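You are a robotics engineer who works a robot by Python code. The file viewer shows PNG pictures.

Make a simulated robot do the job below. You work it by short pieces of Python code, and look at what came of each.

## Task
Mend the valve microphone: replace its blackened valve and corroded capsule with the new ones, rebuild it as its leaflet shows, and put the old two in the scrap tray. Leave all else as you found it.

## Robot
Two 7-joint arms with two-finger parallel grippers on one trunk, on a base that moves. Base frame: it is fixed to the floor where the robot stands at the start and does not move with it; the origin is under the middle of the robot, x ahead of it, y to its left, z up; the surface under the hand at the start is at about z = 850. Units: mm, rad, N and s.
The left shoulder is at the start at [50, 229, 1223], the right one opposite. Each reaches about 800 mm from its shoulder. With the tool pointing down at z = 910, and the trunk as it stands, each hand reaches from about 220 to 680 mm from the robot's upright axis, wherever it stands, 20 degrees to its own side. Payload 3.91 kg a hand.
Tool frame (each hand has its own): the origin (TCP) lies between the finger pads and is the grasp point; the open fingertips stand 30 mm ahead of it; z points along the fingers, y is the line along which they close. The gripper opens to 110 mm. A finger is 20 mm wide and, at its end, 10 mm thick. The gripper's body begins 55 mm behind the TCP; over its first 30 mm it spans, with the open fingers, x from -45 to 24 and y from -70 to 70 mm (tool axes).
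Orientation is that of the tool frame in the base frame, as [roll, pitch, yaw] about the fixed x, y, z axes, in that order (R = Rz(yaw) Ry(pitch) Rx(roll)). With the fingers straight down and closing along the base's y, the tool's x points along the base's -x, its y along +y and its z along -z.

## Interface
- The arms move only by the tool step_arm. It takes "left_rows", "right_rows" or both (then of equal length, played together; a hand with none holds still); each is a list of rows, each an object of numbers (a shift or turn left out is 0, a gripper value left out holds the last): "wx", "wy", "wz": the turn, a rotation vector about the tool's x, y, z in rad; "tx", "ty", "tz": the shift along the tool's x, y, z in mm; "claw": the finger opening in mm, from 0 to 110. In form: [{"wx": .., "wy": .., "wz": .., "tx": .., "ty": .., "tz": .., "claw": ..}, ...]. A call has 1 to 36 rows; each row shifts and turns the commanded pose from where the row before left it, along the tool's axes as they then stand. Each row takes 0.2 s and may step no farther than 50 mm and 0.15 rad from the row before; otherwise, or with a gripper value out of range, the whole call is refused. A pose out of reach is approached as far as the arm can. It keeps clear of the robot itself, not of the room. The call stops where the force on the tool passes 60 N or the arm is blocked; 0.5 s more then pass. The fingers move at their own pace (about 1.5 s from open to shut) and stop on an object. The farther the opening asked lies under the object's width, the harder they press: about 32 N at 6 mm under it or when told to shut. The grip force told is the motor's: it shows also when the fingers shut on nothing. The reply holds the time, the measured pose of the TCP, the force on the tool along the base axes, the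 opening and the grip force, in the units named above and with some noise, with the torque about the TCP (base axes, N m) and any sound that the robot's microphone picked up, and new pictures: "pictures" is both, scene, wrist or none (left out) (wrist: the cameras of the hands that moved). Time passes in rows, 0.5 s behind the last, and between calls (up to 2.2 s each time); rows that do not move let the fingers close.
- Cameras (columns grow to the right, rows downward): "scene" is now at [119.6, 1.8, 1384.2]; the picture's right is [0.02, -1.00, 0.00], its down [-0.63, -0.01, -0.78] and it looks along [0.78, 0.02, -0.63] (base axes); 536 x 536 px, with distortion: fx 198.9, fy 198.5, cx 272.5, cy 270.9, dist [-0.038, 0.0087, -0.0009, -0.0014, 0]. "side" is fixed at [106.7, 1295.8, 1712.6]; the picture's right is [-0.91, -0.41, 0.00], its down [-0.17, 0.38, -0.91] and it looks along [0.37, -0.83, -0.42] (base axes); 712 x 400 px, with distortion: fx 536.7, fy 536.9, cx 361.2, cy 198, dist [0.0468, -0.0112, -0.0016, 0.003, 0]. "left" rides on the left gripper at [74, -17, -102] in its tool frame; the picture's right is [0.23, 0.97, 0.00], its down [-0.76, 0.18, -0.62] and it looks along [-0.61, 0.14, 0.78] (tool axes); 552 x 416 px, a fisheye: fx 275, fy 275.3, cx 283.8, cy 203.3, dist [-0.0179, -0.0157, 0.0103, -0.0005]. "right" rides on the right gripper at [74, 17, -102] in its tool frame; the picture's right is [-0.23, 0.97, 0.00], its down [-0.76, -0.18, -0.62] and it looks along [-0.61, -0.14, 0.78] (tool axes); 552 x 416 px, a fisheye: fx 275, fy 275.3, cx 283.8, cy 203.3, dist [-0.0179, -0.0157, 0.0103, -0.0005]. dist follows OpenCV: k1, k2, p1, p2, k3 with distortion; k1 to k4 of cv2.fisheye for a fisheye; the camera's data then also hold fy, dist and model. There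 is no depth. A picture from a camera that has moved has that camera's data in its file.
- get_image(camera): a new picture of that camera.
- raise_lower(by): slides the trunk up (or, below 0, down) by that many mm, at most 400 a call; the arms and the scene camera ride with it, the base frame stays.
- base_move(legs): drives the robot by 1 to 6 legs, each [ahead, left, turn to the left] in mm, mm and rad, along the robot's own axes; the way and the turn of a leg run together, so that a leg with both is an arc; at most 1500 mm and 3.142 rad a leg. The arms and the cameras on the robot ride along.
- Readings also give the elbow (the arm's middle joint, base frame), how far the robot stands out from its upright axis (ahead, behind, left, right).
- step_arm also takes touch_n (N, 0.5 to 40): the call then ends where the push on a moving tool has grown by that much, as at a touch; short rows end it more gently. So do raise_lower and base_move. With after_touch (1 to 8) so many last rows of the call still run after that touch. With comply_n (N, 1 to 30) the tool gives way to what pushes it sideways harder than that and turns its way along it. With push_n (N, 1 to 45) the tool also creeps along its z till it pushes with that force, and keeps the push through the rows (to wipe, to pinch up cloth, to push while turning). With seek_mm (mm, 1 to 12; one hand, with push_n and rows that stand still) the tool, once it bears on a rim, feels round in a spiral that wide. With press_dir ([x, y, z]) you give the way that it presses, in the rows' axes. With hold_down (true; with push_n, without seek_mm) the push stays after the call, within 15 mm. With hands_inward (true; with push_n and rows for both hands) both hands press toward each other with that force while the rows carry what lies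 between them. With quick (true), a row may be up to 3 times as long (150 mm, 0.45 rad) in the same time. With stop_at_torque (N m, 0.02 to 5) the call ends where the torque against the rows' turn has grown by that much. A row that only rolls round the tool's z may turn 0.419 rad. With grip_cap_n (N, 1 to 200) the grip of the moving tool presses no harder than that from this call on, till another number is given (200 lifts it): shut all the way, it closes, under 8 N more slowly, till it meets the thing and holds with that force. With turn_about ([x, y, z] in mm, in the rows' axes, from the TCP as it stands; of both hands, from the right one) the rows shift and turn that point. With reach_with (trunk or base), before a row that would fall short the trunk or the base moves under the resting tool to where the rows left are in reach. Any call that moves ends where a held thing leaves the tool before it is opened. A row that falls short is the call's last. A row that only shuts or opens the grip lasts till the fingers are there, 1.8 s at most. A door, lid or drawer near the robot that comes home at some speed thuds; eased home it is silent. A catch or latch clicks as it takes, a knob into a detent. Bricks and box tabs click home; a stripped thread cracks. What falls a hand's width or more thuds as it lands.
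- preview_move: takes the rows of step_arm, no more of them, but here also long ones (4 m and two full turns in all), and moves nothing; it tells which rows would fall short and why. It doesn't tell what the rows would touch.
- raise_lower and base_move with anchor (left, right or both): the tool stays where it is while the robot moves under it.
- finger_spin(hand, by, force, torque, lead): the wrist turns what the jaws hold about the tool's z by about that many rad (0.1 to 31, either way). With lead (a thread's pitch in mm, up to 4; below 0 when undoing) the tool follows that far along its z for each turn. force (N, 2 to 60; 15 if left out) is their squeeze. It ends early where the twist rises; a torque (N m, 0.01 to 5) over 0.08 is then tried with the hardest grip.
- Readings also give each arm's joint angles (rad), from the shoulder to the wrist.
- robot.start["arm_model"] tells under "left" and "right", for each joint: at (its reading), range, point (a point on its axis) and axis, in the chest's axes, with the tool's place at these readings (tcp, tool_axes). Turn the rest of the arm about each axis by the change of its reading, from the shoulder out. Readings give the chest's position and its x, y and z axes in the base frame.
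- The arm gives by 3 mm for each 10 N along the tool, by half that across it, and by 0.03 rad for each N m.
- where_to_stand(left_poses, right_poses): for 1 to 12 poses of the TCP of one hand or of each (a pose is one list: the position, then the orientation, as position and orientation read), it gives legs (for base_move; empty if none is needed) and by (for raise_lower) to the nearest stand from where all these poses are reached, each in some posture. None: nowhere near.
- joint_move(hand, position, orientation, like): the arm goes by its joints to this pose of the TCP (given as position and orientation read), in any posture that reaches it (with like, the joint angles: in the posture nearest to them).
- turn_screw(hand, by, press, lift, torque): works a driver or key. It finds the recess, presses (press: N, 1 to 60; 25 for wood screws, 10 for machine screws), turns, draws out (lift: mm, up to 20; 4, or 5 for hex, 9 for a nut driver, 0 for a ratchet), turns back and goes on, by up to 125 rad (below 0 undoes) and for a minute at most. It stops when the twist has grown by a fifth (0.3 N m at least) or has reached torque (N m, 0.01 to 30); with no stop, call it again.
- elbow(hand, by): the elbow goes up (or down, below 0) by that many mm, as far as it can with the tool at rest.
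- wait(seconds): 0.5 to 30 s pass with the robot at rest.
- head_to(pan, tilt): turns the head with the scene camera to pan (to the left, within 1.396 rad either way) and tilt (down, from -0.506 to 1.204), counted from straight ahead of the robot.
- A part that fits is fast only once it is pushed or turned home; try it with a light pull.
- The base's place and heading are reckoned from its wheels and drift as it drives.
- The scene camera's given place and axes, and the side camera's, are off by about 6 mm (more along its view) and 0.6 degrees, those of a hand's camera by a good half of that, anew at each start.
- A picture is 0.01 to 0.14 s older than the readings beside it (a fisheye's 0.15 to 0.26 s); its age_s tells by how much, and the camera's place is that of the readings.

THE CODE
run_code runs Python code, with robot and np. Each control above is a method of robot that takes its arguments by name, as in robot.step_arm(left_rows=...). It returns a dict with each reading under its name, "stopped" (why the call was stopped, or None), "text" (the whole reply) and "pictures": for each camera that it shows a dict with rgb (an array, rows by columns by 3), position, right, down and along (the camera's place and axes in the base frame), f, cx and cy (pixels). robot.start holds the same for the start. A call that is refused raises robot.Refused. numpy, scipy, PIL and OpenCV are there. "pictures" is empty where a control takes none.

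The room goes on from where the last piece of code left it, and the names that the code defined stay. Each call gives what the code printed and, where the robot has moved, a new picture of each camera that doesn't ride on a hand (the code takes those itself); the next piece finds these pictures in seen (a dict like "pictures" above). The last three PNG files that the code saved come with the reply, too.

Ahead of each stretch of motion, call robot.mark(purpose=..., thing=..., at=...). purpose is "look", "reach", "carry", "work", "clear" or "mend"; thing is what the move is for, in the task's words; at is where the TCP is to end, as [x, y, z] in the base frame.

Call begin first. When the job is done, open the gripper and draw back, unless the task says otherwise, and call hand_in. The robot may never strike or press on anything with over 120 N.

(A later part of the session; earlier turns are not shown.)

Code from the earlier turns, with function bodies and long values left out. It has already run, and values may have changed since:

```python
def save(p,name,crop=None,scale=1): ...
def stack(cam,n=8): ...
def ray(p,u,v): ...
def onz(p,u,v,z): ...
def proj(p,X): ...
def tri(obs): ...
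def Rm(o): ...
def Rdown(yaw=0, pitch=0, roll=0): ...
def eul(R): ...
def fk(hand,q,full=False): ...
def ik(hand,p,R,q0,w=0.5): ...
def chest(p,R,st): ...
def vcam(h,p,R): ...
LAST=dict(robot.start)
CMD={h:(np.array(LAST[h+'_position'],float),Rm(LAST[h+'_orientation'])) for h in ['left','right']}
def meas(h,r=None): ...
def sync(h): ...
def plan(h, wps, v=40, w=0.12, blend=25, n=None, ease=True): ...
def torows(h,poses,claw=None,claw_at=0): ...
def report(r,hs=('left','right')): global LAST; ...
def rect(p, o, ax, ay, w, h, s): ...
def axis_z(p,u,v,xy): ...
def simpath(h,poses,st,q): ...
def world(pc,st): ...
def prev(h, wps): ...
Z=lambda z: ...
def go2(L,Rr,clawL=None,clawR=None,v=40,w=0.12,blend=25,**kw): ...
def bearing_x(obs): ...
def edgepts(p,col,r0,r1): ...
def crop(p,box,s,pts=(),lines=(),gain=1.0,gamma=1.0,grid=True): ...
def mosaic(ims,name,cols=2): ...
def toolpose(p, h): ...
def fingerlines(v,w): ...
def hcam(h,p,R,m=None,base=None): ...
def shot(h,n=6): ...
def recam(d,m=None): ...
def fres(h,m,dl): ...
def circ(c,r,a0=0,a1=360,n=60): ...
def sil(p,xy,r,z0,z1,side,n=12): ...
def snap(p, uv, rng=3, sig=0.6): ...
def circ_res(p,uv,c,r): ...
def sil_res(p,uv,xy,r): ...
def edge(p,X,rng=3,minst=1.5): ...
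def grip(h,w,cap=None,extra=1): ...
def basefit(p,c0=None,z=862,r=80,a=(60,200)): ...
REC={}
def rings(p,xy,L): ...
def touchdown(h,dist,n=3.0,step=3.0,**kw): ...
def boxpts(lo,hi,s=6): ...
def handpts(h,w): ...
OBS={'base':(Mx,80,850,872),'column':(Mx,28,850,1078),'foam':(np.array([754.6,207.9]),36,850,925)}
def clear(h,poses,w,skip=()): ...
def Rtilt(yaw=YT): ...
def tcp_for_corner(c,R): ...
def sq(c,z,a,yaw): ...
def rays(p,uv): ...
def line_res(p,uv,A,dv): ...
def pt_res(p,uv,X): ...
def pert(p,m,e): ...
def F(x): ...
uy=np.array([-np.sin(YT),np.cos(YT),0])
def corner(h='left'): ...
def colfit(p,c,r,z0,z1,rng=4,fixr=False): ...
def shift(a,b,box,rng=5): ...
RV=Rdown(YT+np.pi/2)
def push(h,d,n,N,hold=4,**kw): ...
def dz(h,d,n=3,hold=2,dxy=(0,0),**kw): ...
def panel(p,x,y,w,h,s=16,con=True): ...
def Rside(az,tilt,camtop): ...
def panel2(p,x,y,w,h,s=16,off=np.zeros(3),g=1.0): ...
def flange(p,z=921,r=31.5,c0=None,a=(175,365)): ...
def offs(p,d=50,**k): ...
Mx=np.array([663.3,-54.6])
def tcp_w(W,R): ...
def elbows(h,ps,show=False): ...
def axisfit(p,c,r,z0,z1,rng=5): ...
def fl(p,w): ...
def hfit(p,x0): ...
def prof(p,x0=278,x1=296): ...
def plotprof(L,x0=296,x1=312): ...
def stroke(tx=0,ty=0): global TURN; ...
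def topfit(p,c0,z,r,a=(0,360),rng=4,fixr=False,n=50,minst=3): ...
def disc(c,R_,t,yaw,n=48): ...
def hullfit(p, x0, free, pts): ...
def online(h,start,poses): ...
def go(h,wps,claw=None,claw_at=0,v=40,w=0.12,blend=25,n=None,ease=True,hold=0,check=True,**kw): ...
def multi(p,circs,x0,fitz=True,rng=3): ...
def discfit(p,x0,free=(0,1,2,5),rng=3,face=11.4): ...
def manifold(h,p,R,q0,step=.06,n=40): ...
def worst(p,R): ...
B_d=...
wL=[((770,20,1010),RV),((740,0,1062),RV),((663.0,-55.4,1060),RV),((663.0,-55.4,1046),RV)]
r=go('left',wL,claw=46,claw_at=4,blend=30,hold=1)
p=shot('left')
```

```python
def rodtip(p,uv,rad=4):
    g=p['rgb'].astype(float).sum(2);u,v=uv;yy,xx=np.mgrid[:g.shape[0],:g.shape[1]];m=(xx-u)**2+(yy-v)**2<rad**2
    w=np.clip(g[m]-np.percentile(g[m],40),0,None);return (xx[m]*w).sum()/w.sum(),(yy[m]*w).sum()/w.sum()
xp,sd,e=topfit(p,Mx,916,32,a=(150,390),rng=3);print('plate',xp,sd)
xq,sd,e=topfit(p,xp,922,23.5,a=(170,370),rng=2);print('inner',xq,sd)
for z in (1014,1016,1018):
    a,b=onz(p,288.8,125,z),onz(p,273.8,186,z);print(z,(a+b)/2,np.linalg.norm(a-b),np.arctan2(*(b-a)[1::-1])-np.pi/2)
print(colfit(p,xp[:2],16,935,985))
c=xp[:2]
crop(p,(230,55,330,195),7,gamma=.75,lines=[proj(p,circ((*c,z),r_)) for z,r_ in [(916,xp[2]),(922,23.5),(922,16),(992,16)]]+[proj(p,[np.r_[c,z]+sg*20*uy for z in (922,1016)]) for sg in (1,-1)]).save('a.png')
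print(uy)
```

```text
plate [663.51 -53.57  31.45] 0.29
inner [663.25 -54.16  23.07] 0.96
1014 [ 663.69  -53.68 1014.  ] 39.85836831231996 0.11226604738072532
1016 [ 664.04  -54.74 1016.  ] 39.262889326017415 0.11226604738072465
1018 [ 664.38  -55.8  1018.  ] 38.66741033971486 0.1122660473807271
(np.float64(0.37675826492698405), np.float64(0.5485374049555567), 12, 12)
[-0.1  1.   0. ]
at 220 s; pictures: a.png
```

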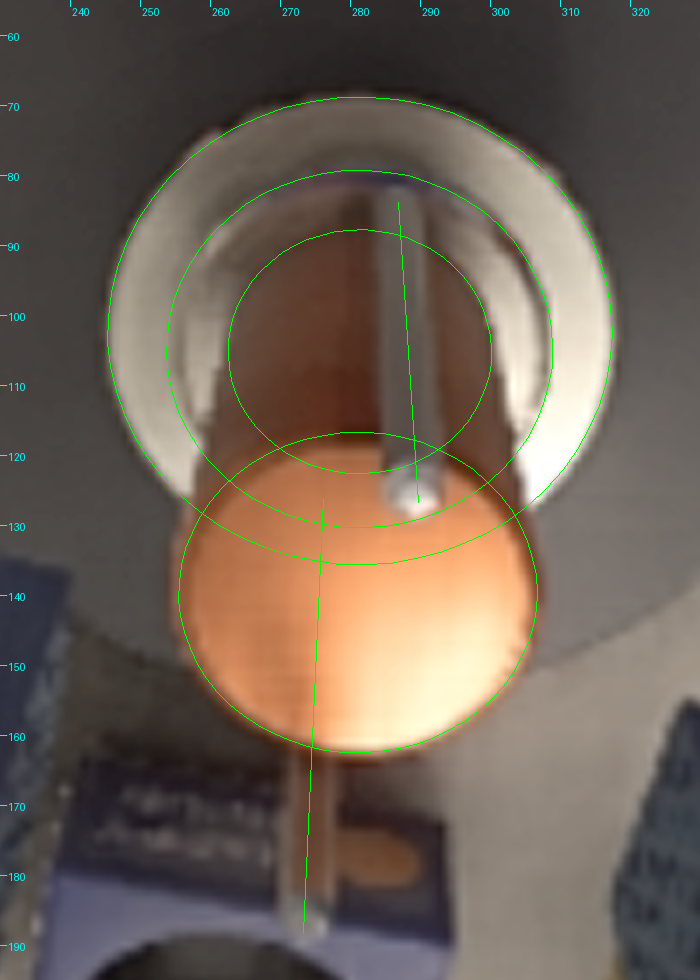

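```python
def plate(p,c0=None,a=(150,390)):
    x,sd,e=topfit(p,Mx if c0 is None else c0,916,31.45,a=a,rng=3,fixr=True);return x[:2],sd
def off2(p,d=50,**k):
    c,sd=plate(p,**k);return (p['tcp']+p['R']@[0,0,d])[:2]-c,sd
go('left',[((663.1,-56.3,988),RV)],v=18,hold=1)
p=shot('left');print('offs',off2(p));REC['shield']['open']=p
grip('left',0,cap=18)
p=shot('left');REC['shield'].update(mic=meas('left'),img=p,w=LAST['left_gripper_width'],cmd=CMD['left']);print('offs',off2(p))
robot.mark(purpose='work',thing='shield can',at=[663,-56,1000])
r=go('left',[((663.1,-56.3,1000),RV)],n=6,ease=False,touch_n=10)
p=shot('left');B_d=stack('side',6);print('offs',off2(p))
mosaic([crop(REC['shield']['img'],(200,60,360,240),4.5),crop(p,(200,60,360,240),4.5)],'a.png');crop(B_d,(345,200,415,275),11).save('b.png')
```

```text
left p [663.  -54.3 985.6] err [-0.1  2.  -2.4] rot [-5.  4.  2.] F [-0.2, 0.1, 0.4] T [0.0, 0.01, -0.03] w 46.4 g 0.0 elb [573.1, 232.2, 1203.3]
  >> left joints allow a turn about the tool's z of: [2.793, -3.142]
offs (array([-0.71,  0.62]), 0.42)
left p [663.5 -55.1 986.2] err [ 0.4  1.2 -1.8] rot [-8.  4.  3.] F [-0.3, -0.4, 0.2] T [0.01, -0.03, -0.01] w 33.3 g 16.0 elb [571.3, 232.3, 1206.8]
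  >> left joints allow a turn about the tool's z of: [2.793, -3.142]
offs (array([-1.12, -0.34]), 0.44)
left p [662.3 -54.1 999.5] err [-0.8  2.2 -0.5] rot [-8.  4.  3.] F [-0.4, 0.6, 0.3] T [0.01, -0.01, 0.02] w 33.3 g 16.1 elb [569.8, 233.5, 1211.2]
  >> left joints allow a turn about the tool's z of: [2.793, -3.142]
offs (array([-0.46, -0.22]), 0.52)
at 224 s; pictures: scene, side, a.png, b.png
```

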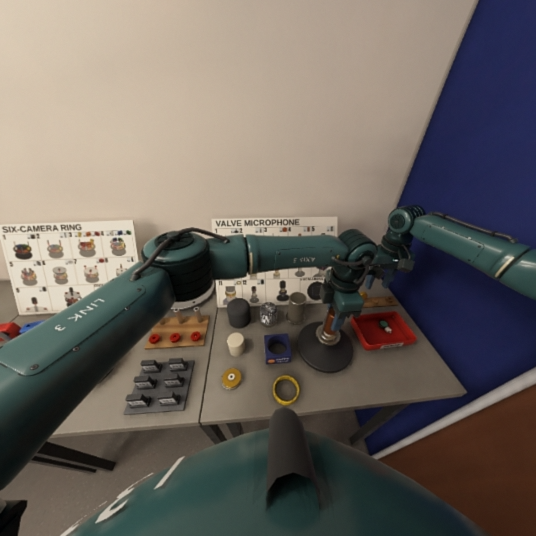

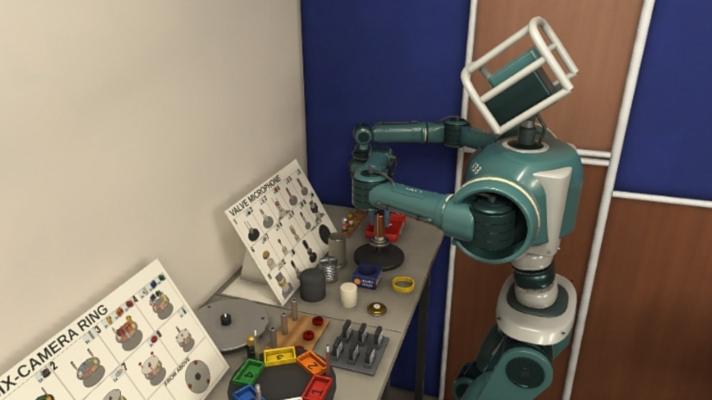

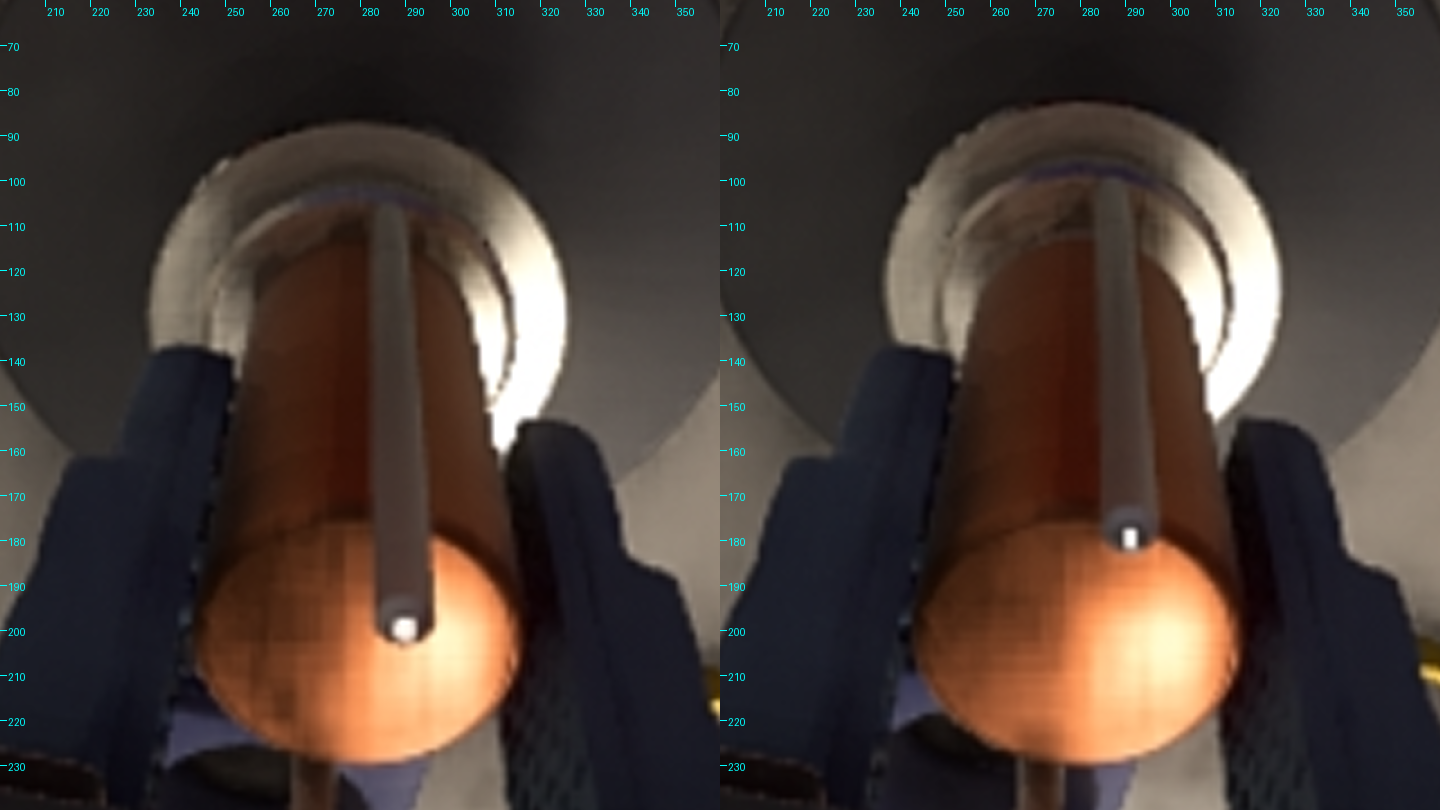

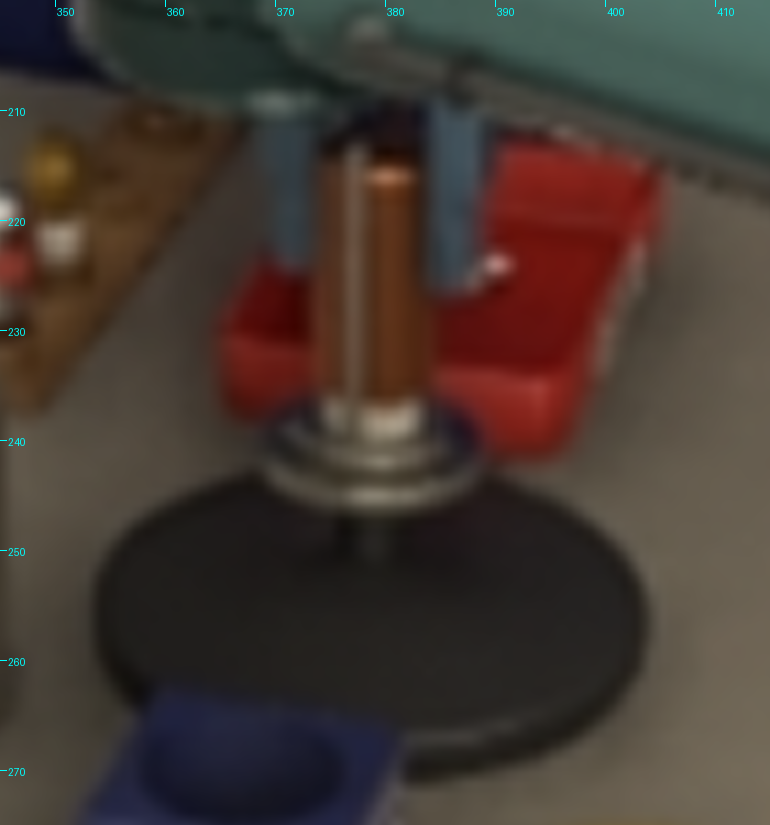

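```python
print(prev('left',[((663,-56,1090),RV),((540,-25,1060),RV),((540,-25,915),RV)]),clear('left',[(np.array([540,-25,915.]),RV)],46))
robot.mark(purpose='carry',thing='shield can',at=[540,-25,916])
r=go('left',[((663.1,-56.5,1088),RV)],n=14,ease=False,touch_n=6)
if not r['stopped']:
    p=shot('left');REC['shield']['up']=p
    r=go('left',[((660,-56,1096),RV),((540,-25,1065),RV),((540,-25,925),RV)],v=[20,35,35],blend=30)
    r=touchdown('left',18,n=2.5,step=3)
    p=shot('left');REC['shield'].update(tab=meas('left'),timg=p,tcmd=CMD['left'])
    B_s=stack('scene',6);B_d=stack('side',6)
    mosaic([crop(B_s,(290,280,365,365),9),crop(B_d,(345,200,415,275),10)],'b.png')
    crop(p,(100,0,460,300),2.5).save('c.png')
```

```text
every row is in reach {('body', 'column'): 24.1, ('fing', 'base'): 16.8}
left p [ 664.6  -54.1 1086.4] err [ 1.5  2.4 -1.6] rot [-8.  4.  3.] F [-0.1, -0.2, -0.4] T [-0.04, 0.02, -0.01] w 33.3 g 15.5 elb [570.4, 231.8, 1256.6]
  >> left joints allow a turn about the tool's z of: [2.793, -3.142]
left p [540.1 -23.7 923.2] err [ 0.1  1.3 -1.8] rot [-8.  4.  3.] F [-0.5, 0.0, 0.0] T [0.01, 0.0, 0.0] w 33.3 g 15.7 elb [575.4, 268.8, 1176.5]
  >> left joints allow a turn about the tool's z of: [3.316, -2.793]
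STOPPED: stopped in row 5 (left hand): the force on the tool changed by as much as was asked; the commanded pose now lies on the row's line, as far along as the tool got
left p [542.2 -22.1 914.2] err [2.2 2.9 0. ] rot [-8.  4.  3.] F [-0.5, 0.2, 1.0] T [0.02, -0.01, -0.01] w 33.3 g 15.1 elb [577.5, 269.2, 1171.2]
  >> left joints allow a turn about the tool's z of: [3.316, -2.793] | stopped in row 5 (left hand): the force on the tool changed by as much as was asked; the commanded pose now lies on the row's line, as far along as the tool got
at 232 s; pictures: scene, side, b.png, c.png
```

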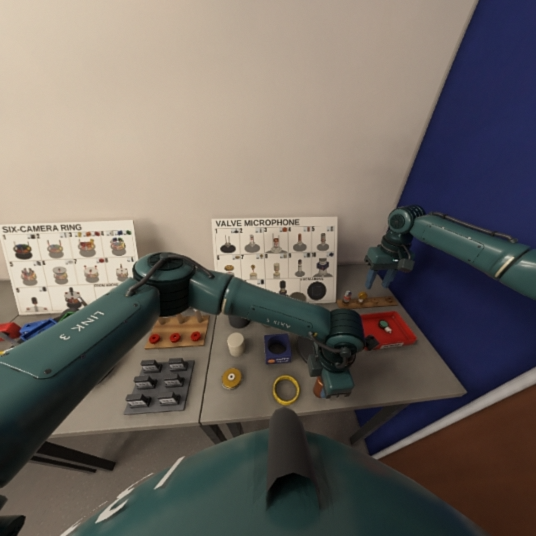

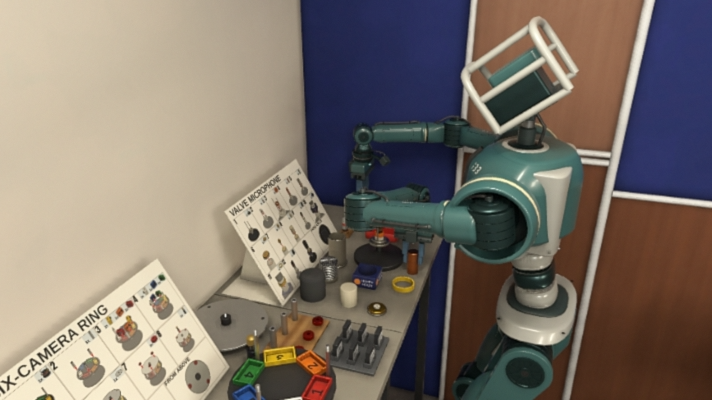

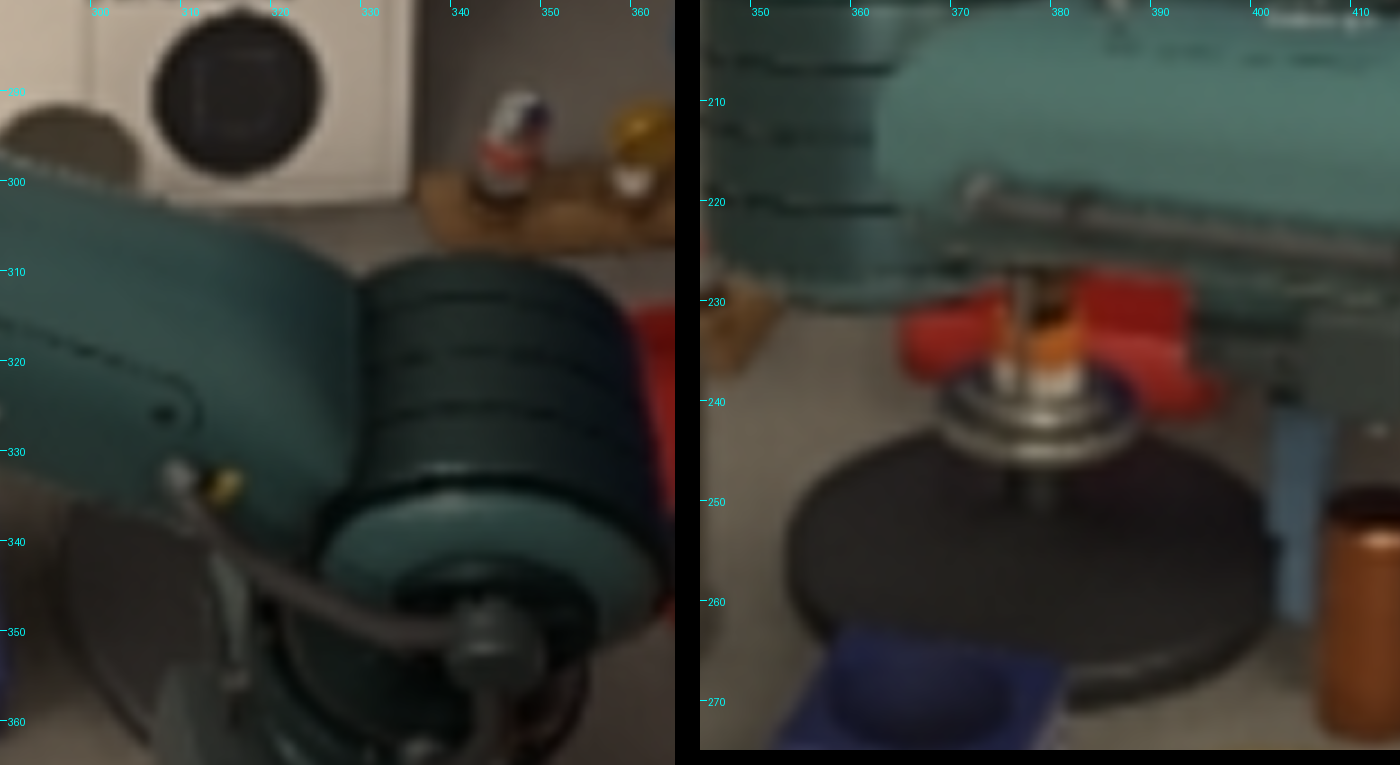

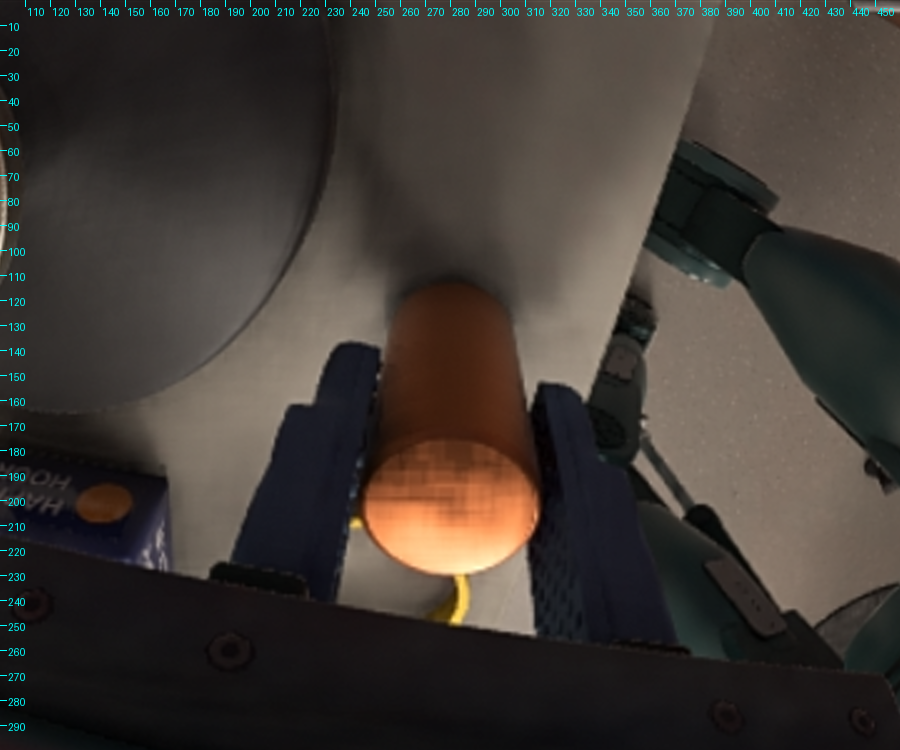

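```python
robot.mark(purpose='clear',thing='shield can',at=[540,-25,980])
grip('left',46,extra=0)
REC['shield']['oimg']=shot('left')
OBS['shield']=(np.array([541.5,-23.]),17,850,923)
robot.mark(purpose='reach',thing='damper ring',at=[663,-56,968])
wL=[((540,-25,1030),RV),((600,-45,1060),RV),((663.1,-56.3,1056),RV),((663.1,-56.3,1030),RV)]
r=go('left',wL,blend=30,hold=1)
p=shot('left');REC['damper']=dict(above=p)
print('offs',off2(p),p['tcp'])
B_s=stack('scene',6);B_d=stack('side',6)
mosaic([crop(B_s,(305,290,355,350),13),crop(B_d,(355,200,405,260),13)],'b.png')
crop(p,(225,60,335,200),7,gamma=.75).save('a.png')
```

```text
left p [542.3 -22.1 914.2] err [2.3 2.9 0. ] rot [-8.  4.  3.] F [-0.7, -0.2, -0.7] T [0.02, -0.01, -0.01] w 46.3 g 0.0 elb [577.5, 269.2, 1171.2]
  >> left joints allow a turn about the tool's z of: [3.316, -2.793]
left p [ 661.9  -54.1 1030.1] err [-1.2  2.2  0.1] rot [-4.  0.  1.] F [-0.2, -0.1, 0.1] T [-0.02, 0.0, 0.0] w 46.3 g 0.1 elb [573.8, 234.5, 1232.7]
  >> left joints allow a turn about the tool's z of: [2.793, -3.142]
offs (array([-1.25,  0.27]), 0.37) [ 661.9  -54.1 1030.1]
at 235 s; pictures: scene, side, b.png, a.png
```

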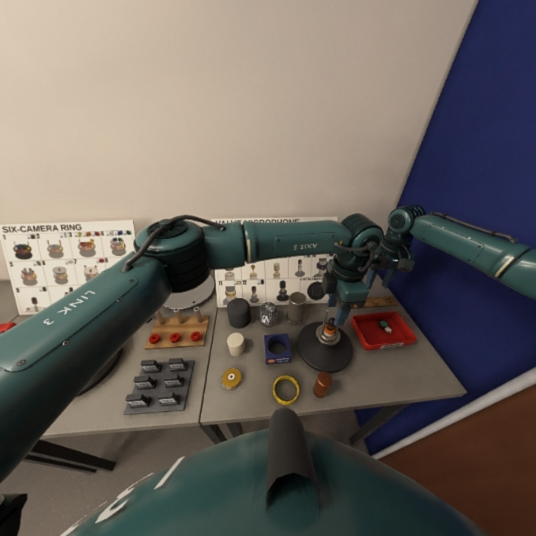

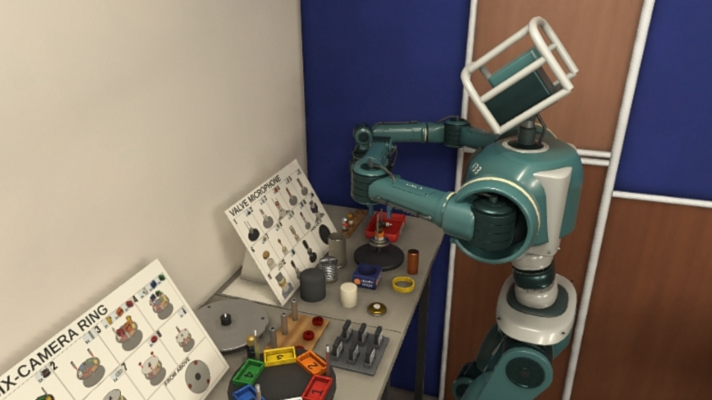

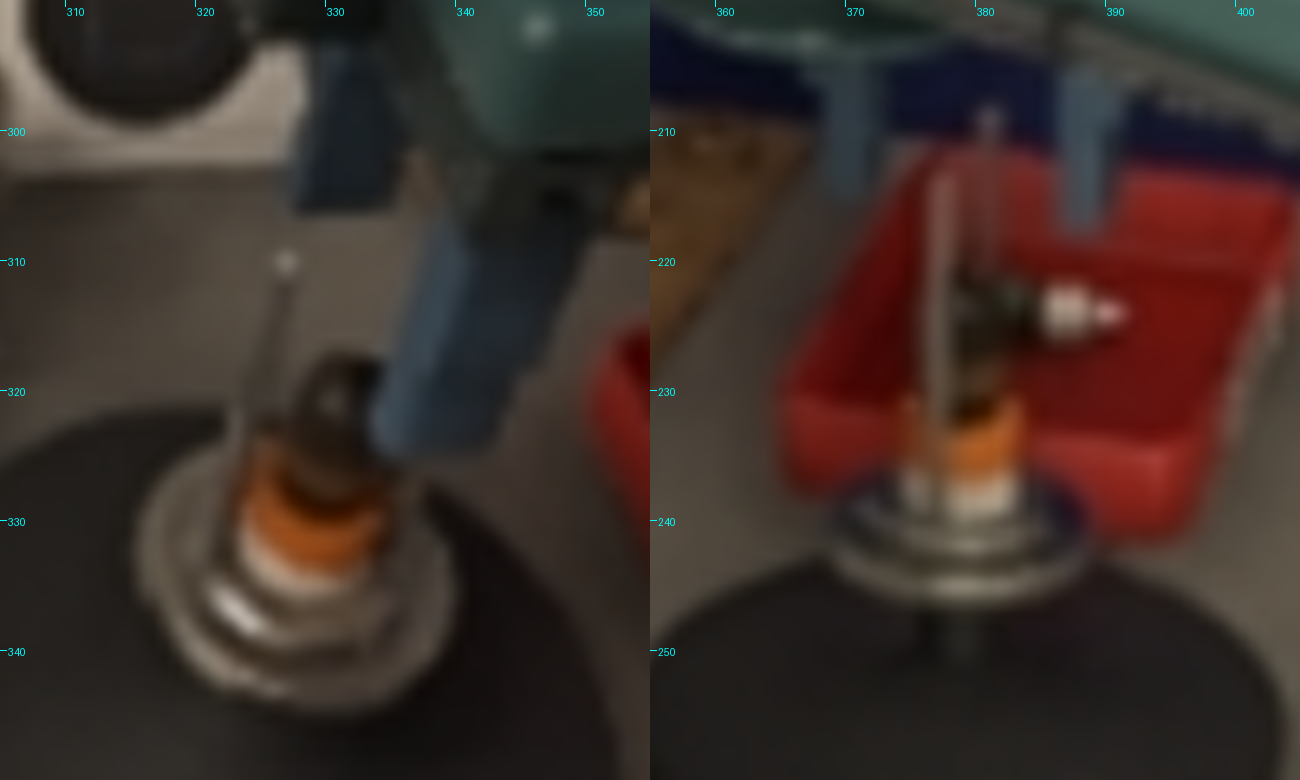

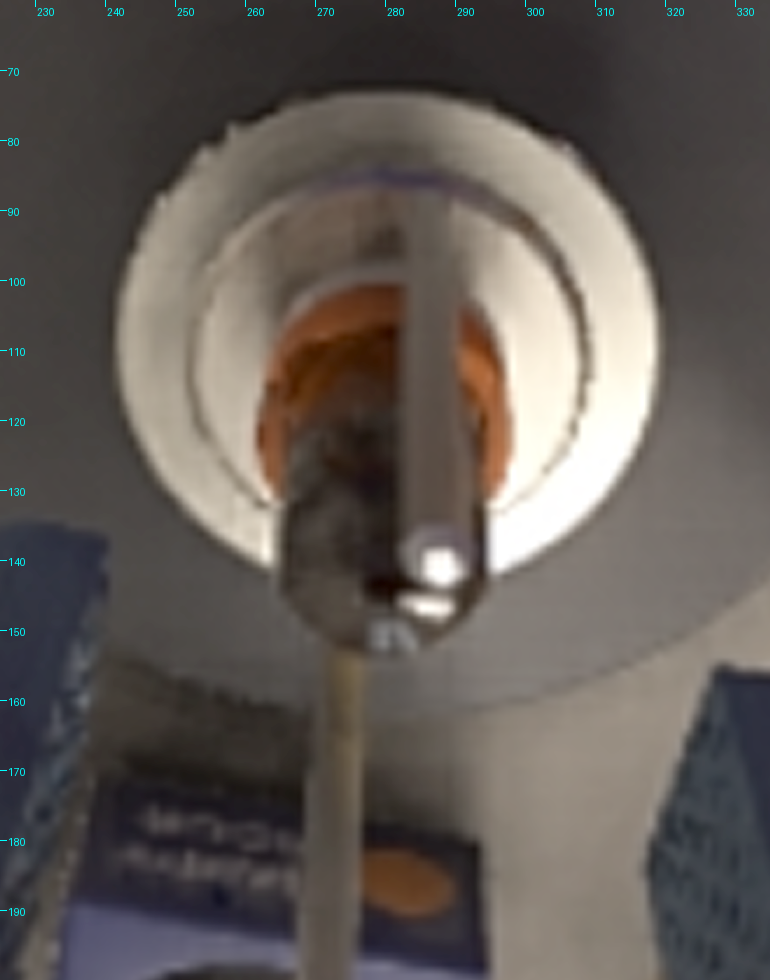

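```python
c,sd=plate(p);print(c,sd)
ims=[]
ims.append(crop(p,(245,80,315,165),11,gamma=.75,lines=[proj(p,circ((*c,z),r_)) for z,r_ in [(922,13),(932,13.6),(945,13.6),(945,11.2),(972,10)]]+[proj(p,[np.r_[c,z] for z in (980,982)])]))
# side camera, shifted so that the plate matches
dd=np.array([378.6,241.2])-proj(B_d,[*Mx,916])[0];print(dd)
ims.append(crop(B_d,(360,203,400,250),19,lines=[proj(B_d,circ((*Mx,z),r_))+dd for z,r_ in [(916,31.5),(922,23),(932,13.6),(945,13.6),(972,10)]]+[proj(B_d,[np.r_[Mx,z]+sg*20*uy for z in (922,1016)])+dd for sg in (1,-1)]))
mosaic(ims,'a.png')
```

```text
[663.14 -54.57] 0.37
[3.91 5.38]
at 235 s; pictures: a.png
```

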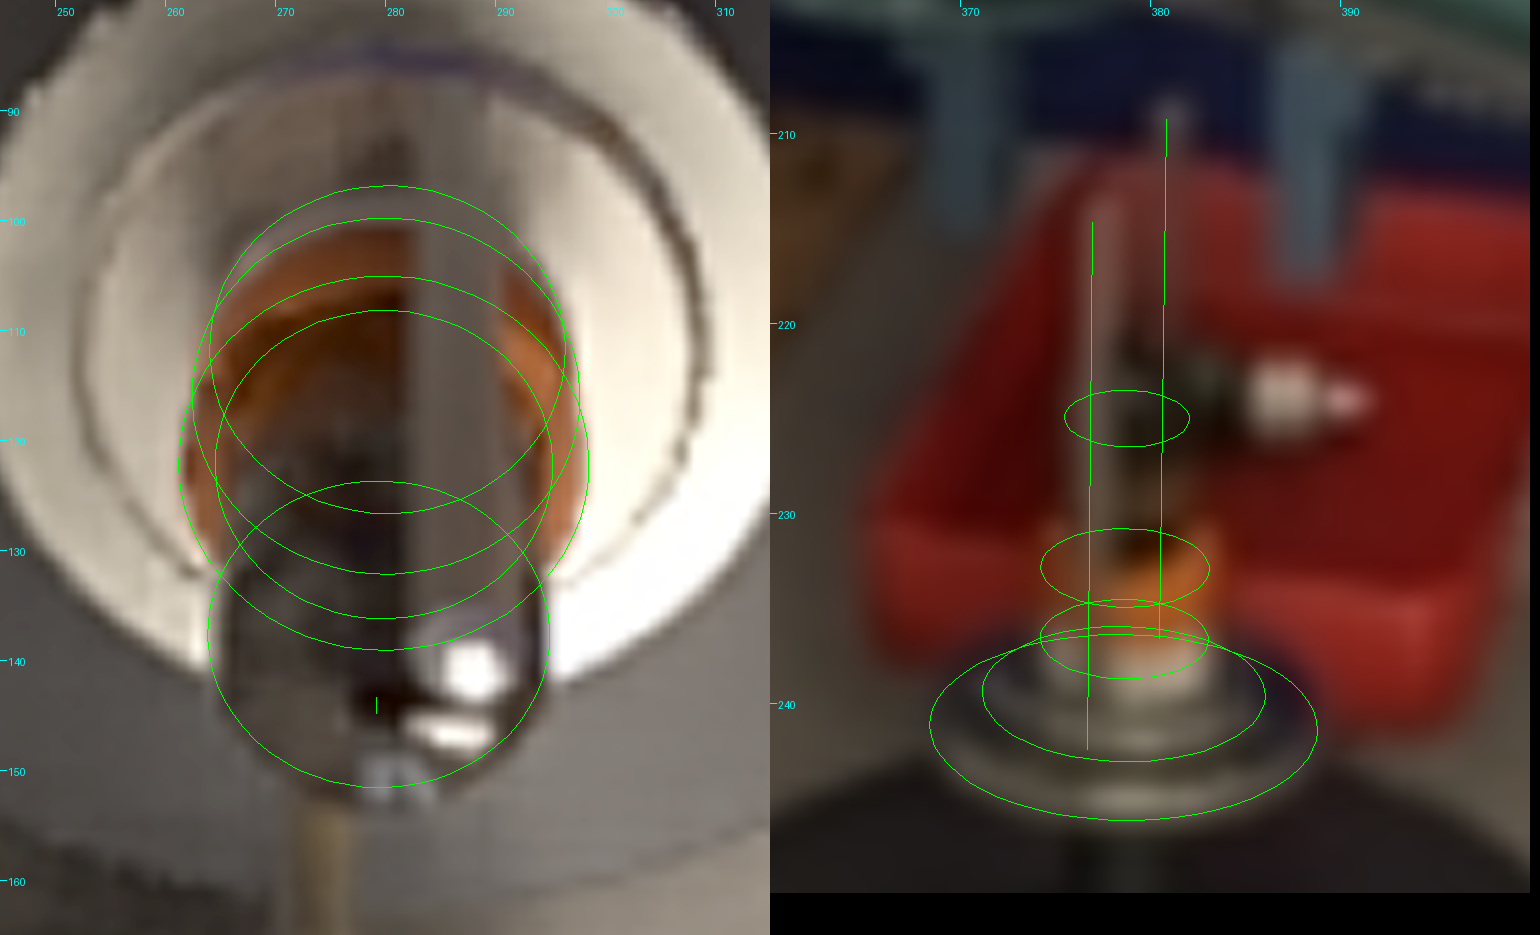

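```python
go('left',[((663.7,-56.5,978),RV)],v=18,claw=38)
go('left',[((663.7,-56.5,969),RV)],n=3,ease=False,touch_n=3)
p=shot('left');print('offs',off2(p));REC['damper']['open']=p
grip('left',0,cap=12)
p=shot('left');REC['damper'].update(mic=meas('left'),img=p,w=LAST['left_gripper_width'],cmd=CMD['left']);print('offs',off2(p))
robot.mark(purpose='work',thing='damper ring',at=[663.7,-56.5,980])
r=go('left',[((663.7,-56.5,980),RV)],n=6,ease=False,touch_n=6)
p=shot('left');B_d=stack('side',6);print('offs',off2(p))
mosaic([crop(REC['damper']['img'],(200,60,360,240),4.5),crop(p,(200,60,360,240),4.5)],'a.png');crop(B_d,(345,200,415,275),11).save('b.png')
```

```text
left p [663.1 -54.5 978.1] err [-0.6  2.   0.1] rot [-4.  0.  1.] F [-0.9, -0.3, 0.1] T [0.0, -0.02, 0.01] w 37.3 g 0.0 elb [571.1, 231.6, 1204.5]
  >> left joints allow a turn about the tool's z of: [2.793, -3.142]
left p [664.1 -54.7 968.7] err [ 0.4  1.8 -0.3] rot [-4.  0.  1.] F [0.0, 0.2, -0.2] T [-0.03, 0.02, 0.0] w 37.3 g 0.0 elb [571.8, 231.2, 1196.9]
  >> left joints allow a turn about the tool's z of: [2.793, -3.142]
offs (array([0.48, 0.18]), 0.41)
left p [663.9 -54.7 968.6] err [ 0.2  1.8 -0.4] rot [-4.  1.  1.] F [0.2, -0.1, 0.5] T [-0.02, 0.04, 0.01] w 26.0 g 9.5 elb [571.8, 231.2, 1196.9]
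  >> left joints allow a turn about the tool's z of: [2.793, -3.142]
offs (array([0.03, 0.45]), 0.52)
left p [664.2 -54.5 979.2] err [ 0.5  2.  -0.8] rot [-4.  1.  1.] F [-0.9, 0.6, -0.4] T [0.05, 0.0, 0.0] w 26.0 g 9.8 elb [572.2, 227.4, 1201.9]
  >> left joints allow a turn about the tool's z of: [2.793, -3.142]
offs (array([ 0.14, -0.77]), 0.31)
at 241 s; pictures: scene, side, a.png, b.png
```

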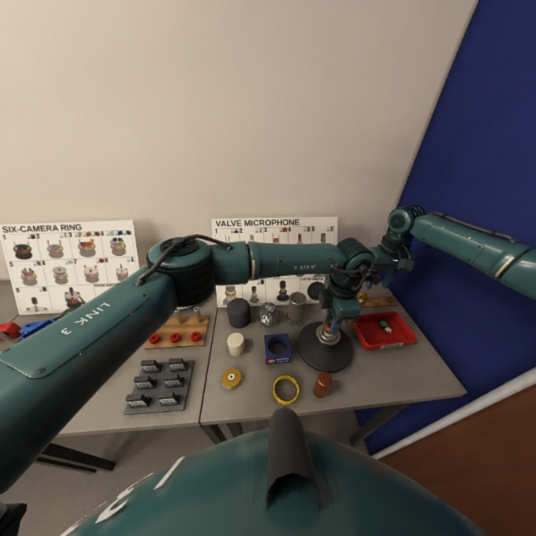

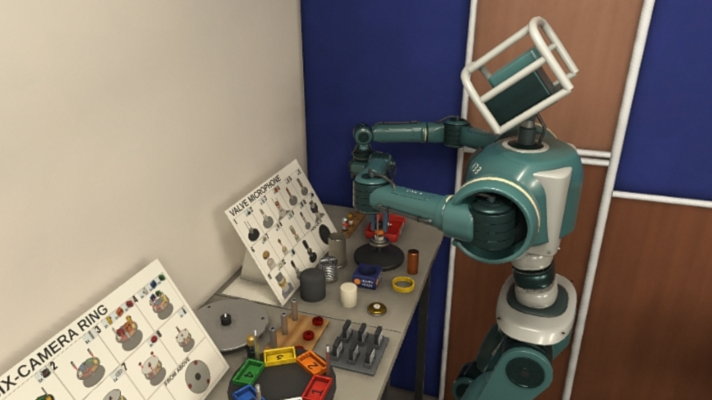

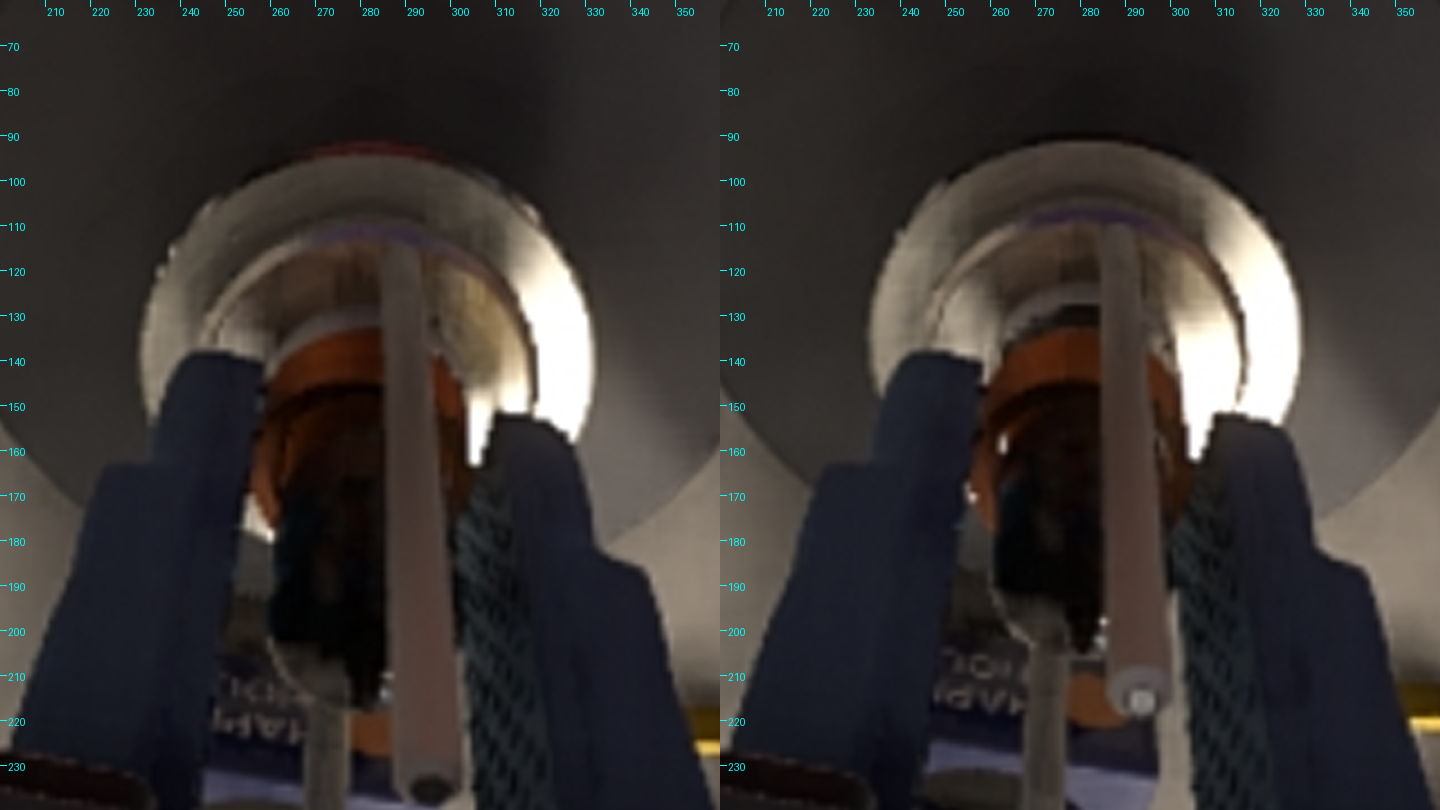

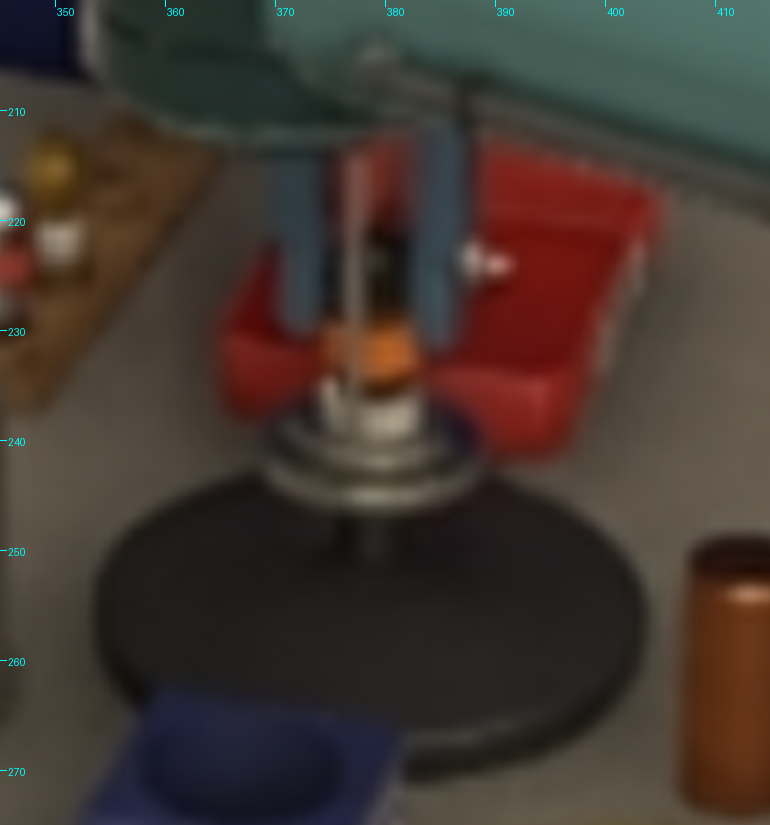

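```python
robot.mark(purpose='carry',thing='damper ring',at=[650,170,1070])
r=go('left',[((663.7,-56.3,1030),RV)],n=9,ease=False,touch_n=5)
p=shot('left');REC['damper']['up']=p;print('offs',off2(p))
crop(p,(225,60,335,200),7,gamma=.75).save('a.png')
wL=[((663.7,-56.3,1068),RV),((650,170,1070),RV)]
for wR in ([((800,-190,1040),Rdown(0.3)),((760,-120,1075),Rdown(1.0)),((663,-54.6,1075),RV),((663,-54.6,1052),RV)],):
    ps=plan('right',wR);print(len(ps),elbows('right',ps,show=True),clear('right',ps,36))
    a=plan('left',wL,n=9);a+=[a[-1]]*(len(ps)-9+3);b=[CMD['right']]*3+ps
    rows=dict(left_rows=torows('left',a),right_rows=torows('right',b,36))
    print(robot.preview_move(**rows)['text'])
```

```text
STOPPED: stopped in row 3 (left hand): the force on the tool changed by as much as was asked; the commanded pose now lies on the row's line, as far along as the tool got
left p [662.2 -56.3 985.8] err [-1.5   0.18 -0.  ] rot [-6.  0. -0.] F [0.1, 0.9, -0.3] T [0.04, 0.02, 0.02] w 26.0 g 9.7 elb [570.7, 229.9, 1206.6]
  >> left joints allow a turn about the tool's z of: [2.793, -3.142] | stopped in row 3 (left hand): the force on the tool changed by as much as was asked; the commanded pose now lies on the row's line, as far along as the tool got
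offs (array([-0.16, -0.81]), 0.4)
[ 795. -201. 1024.] 0.0 [ 522. -325. 1206.] [ 1.49  0.71 -1.46  1.2   1.5  -1.6   0.28]
[ 785. -163. 1053.] 0.0 [ 528. -317. 1218.] [ 1.54  0.68 -1.45  1.28  1.52 -1.66  0.04]
[ 763. -127. 1071.] 0.0 [ 530. -314. 1225.] [ 1.57  0.66 -1.44  1.41  1.55 -1.69 -0.17]
[ 721.  -94. 1075.] 0.0 [ 526. -319. 1225.] [ 1.57  0.68 -1.44  1.61  1.57 -1.7  -0.34]
[ 668.  -58. 1072.] 0.0 [ 526. -320. 1222.] [ 1.56  0.69 -1.43  1.83  1.59 -1.7  -0.48]
16 ('elbow end [ 525. -320. 1213.], wall margin -8, low 1201, err 0.0', np.float64(-7.89828103526321)) {('fing', 'column'): 6.0}
every row is in reach
at 242 s; pictures: scene, side, a.png
```

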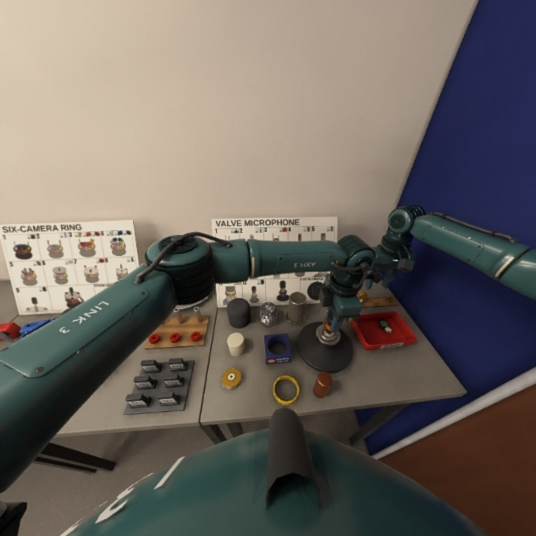

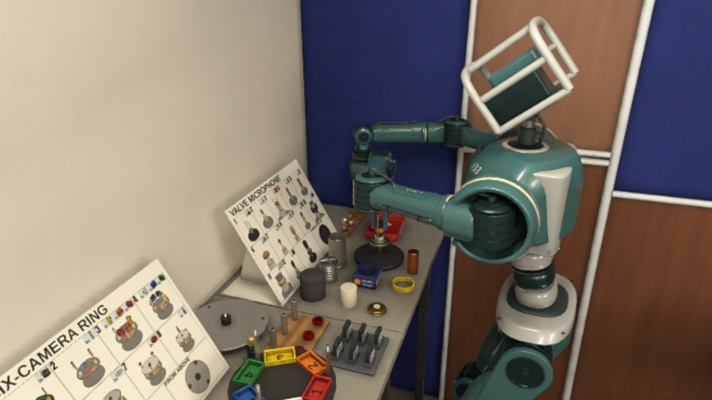

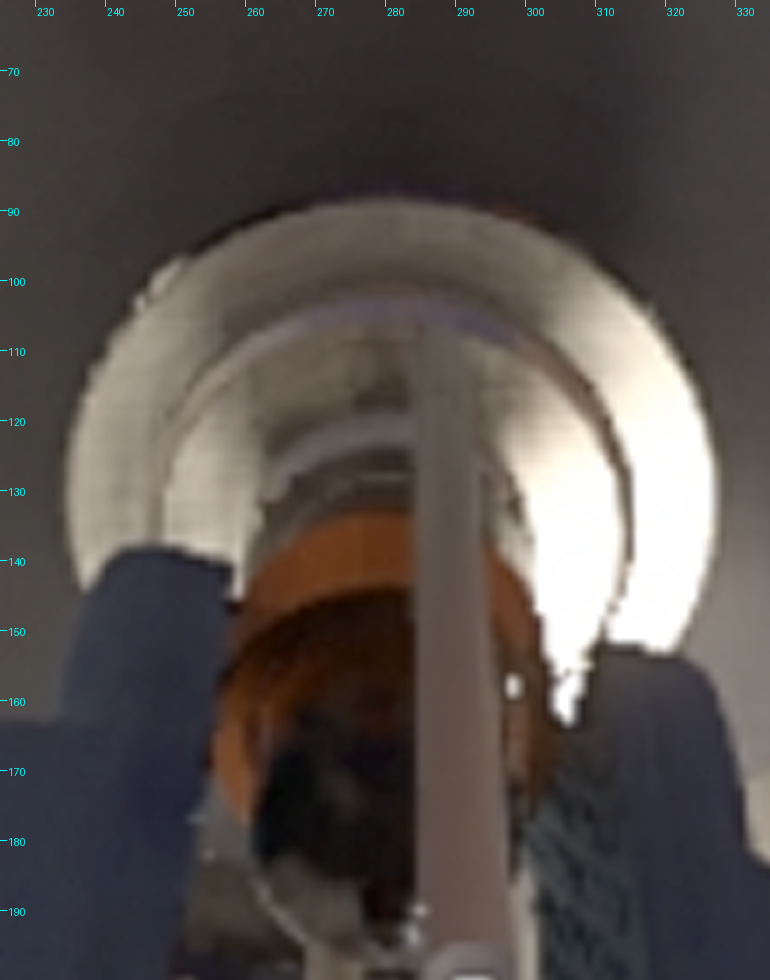

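```python
r=go('left',[((663.9,-55.7,988),RV),((663.9,-55.7,1030),RV)],n=16,ease=False,touch_n=7,blend=.1)
p=shot('left');REC['damper']['up']=p;print('offs',off2(p))
B_d=stack('side',6)
mosaic([crop(p,(225,60,335,200),6,gamma=.75),crop(B_d,(355,195,405,260),13)],'a.png')
```

```text
left p [ 663.2  -54.6 1029.7] err [-0.7  1.1 -0.3] rot [-5. -1.  1.] F [-0.6, 0.5, -0.2] T [-0.03, -0.03, 0.0] w 26.0 g 9.5 elb [570.8, 233.5, 1231.2]
  >> left joints allow a turn about the tool's z of: [2.793, -3.142]
offs (array([-0.35,  0.01]), 0.31)
at 246 s; pictures: scene, side, a.png
```

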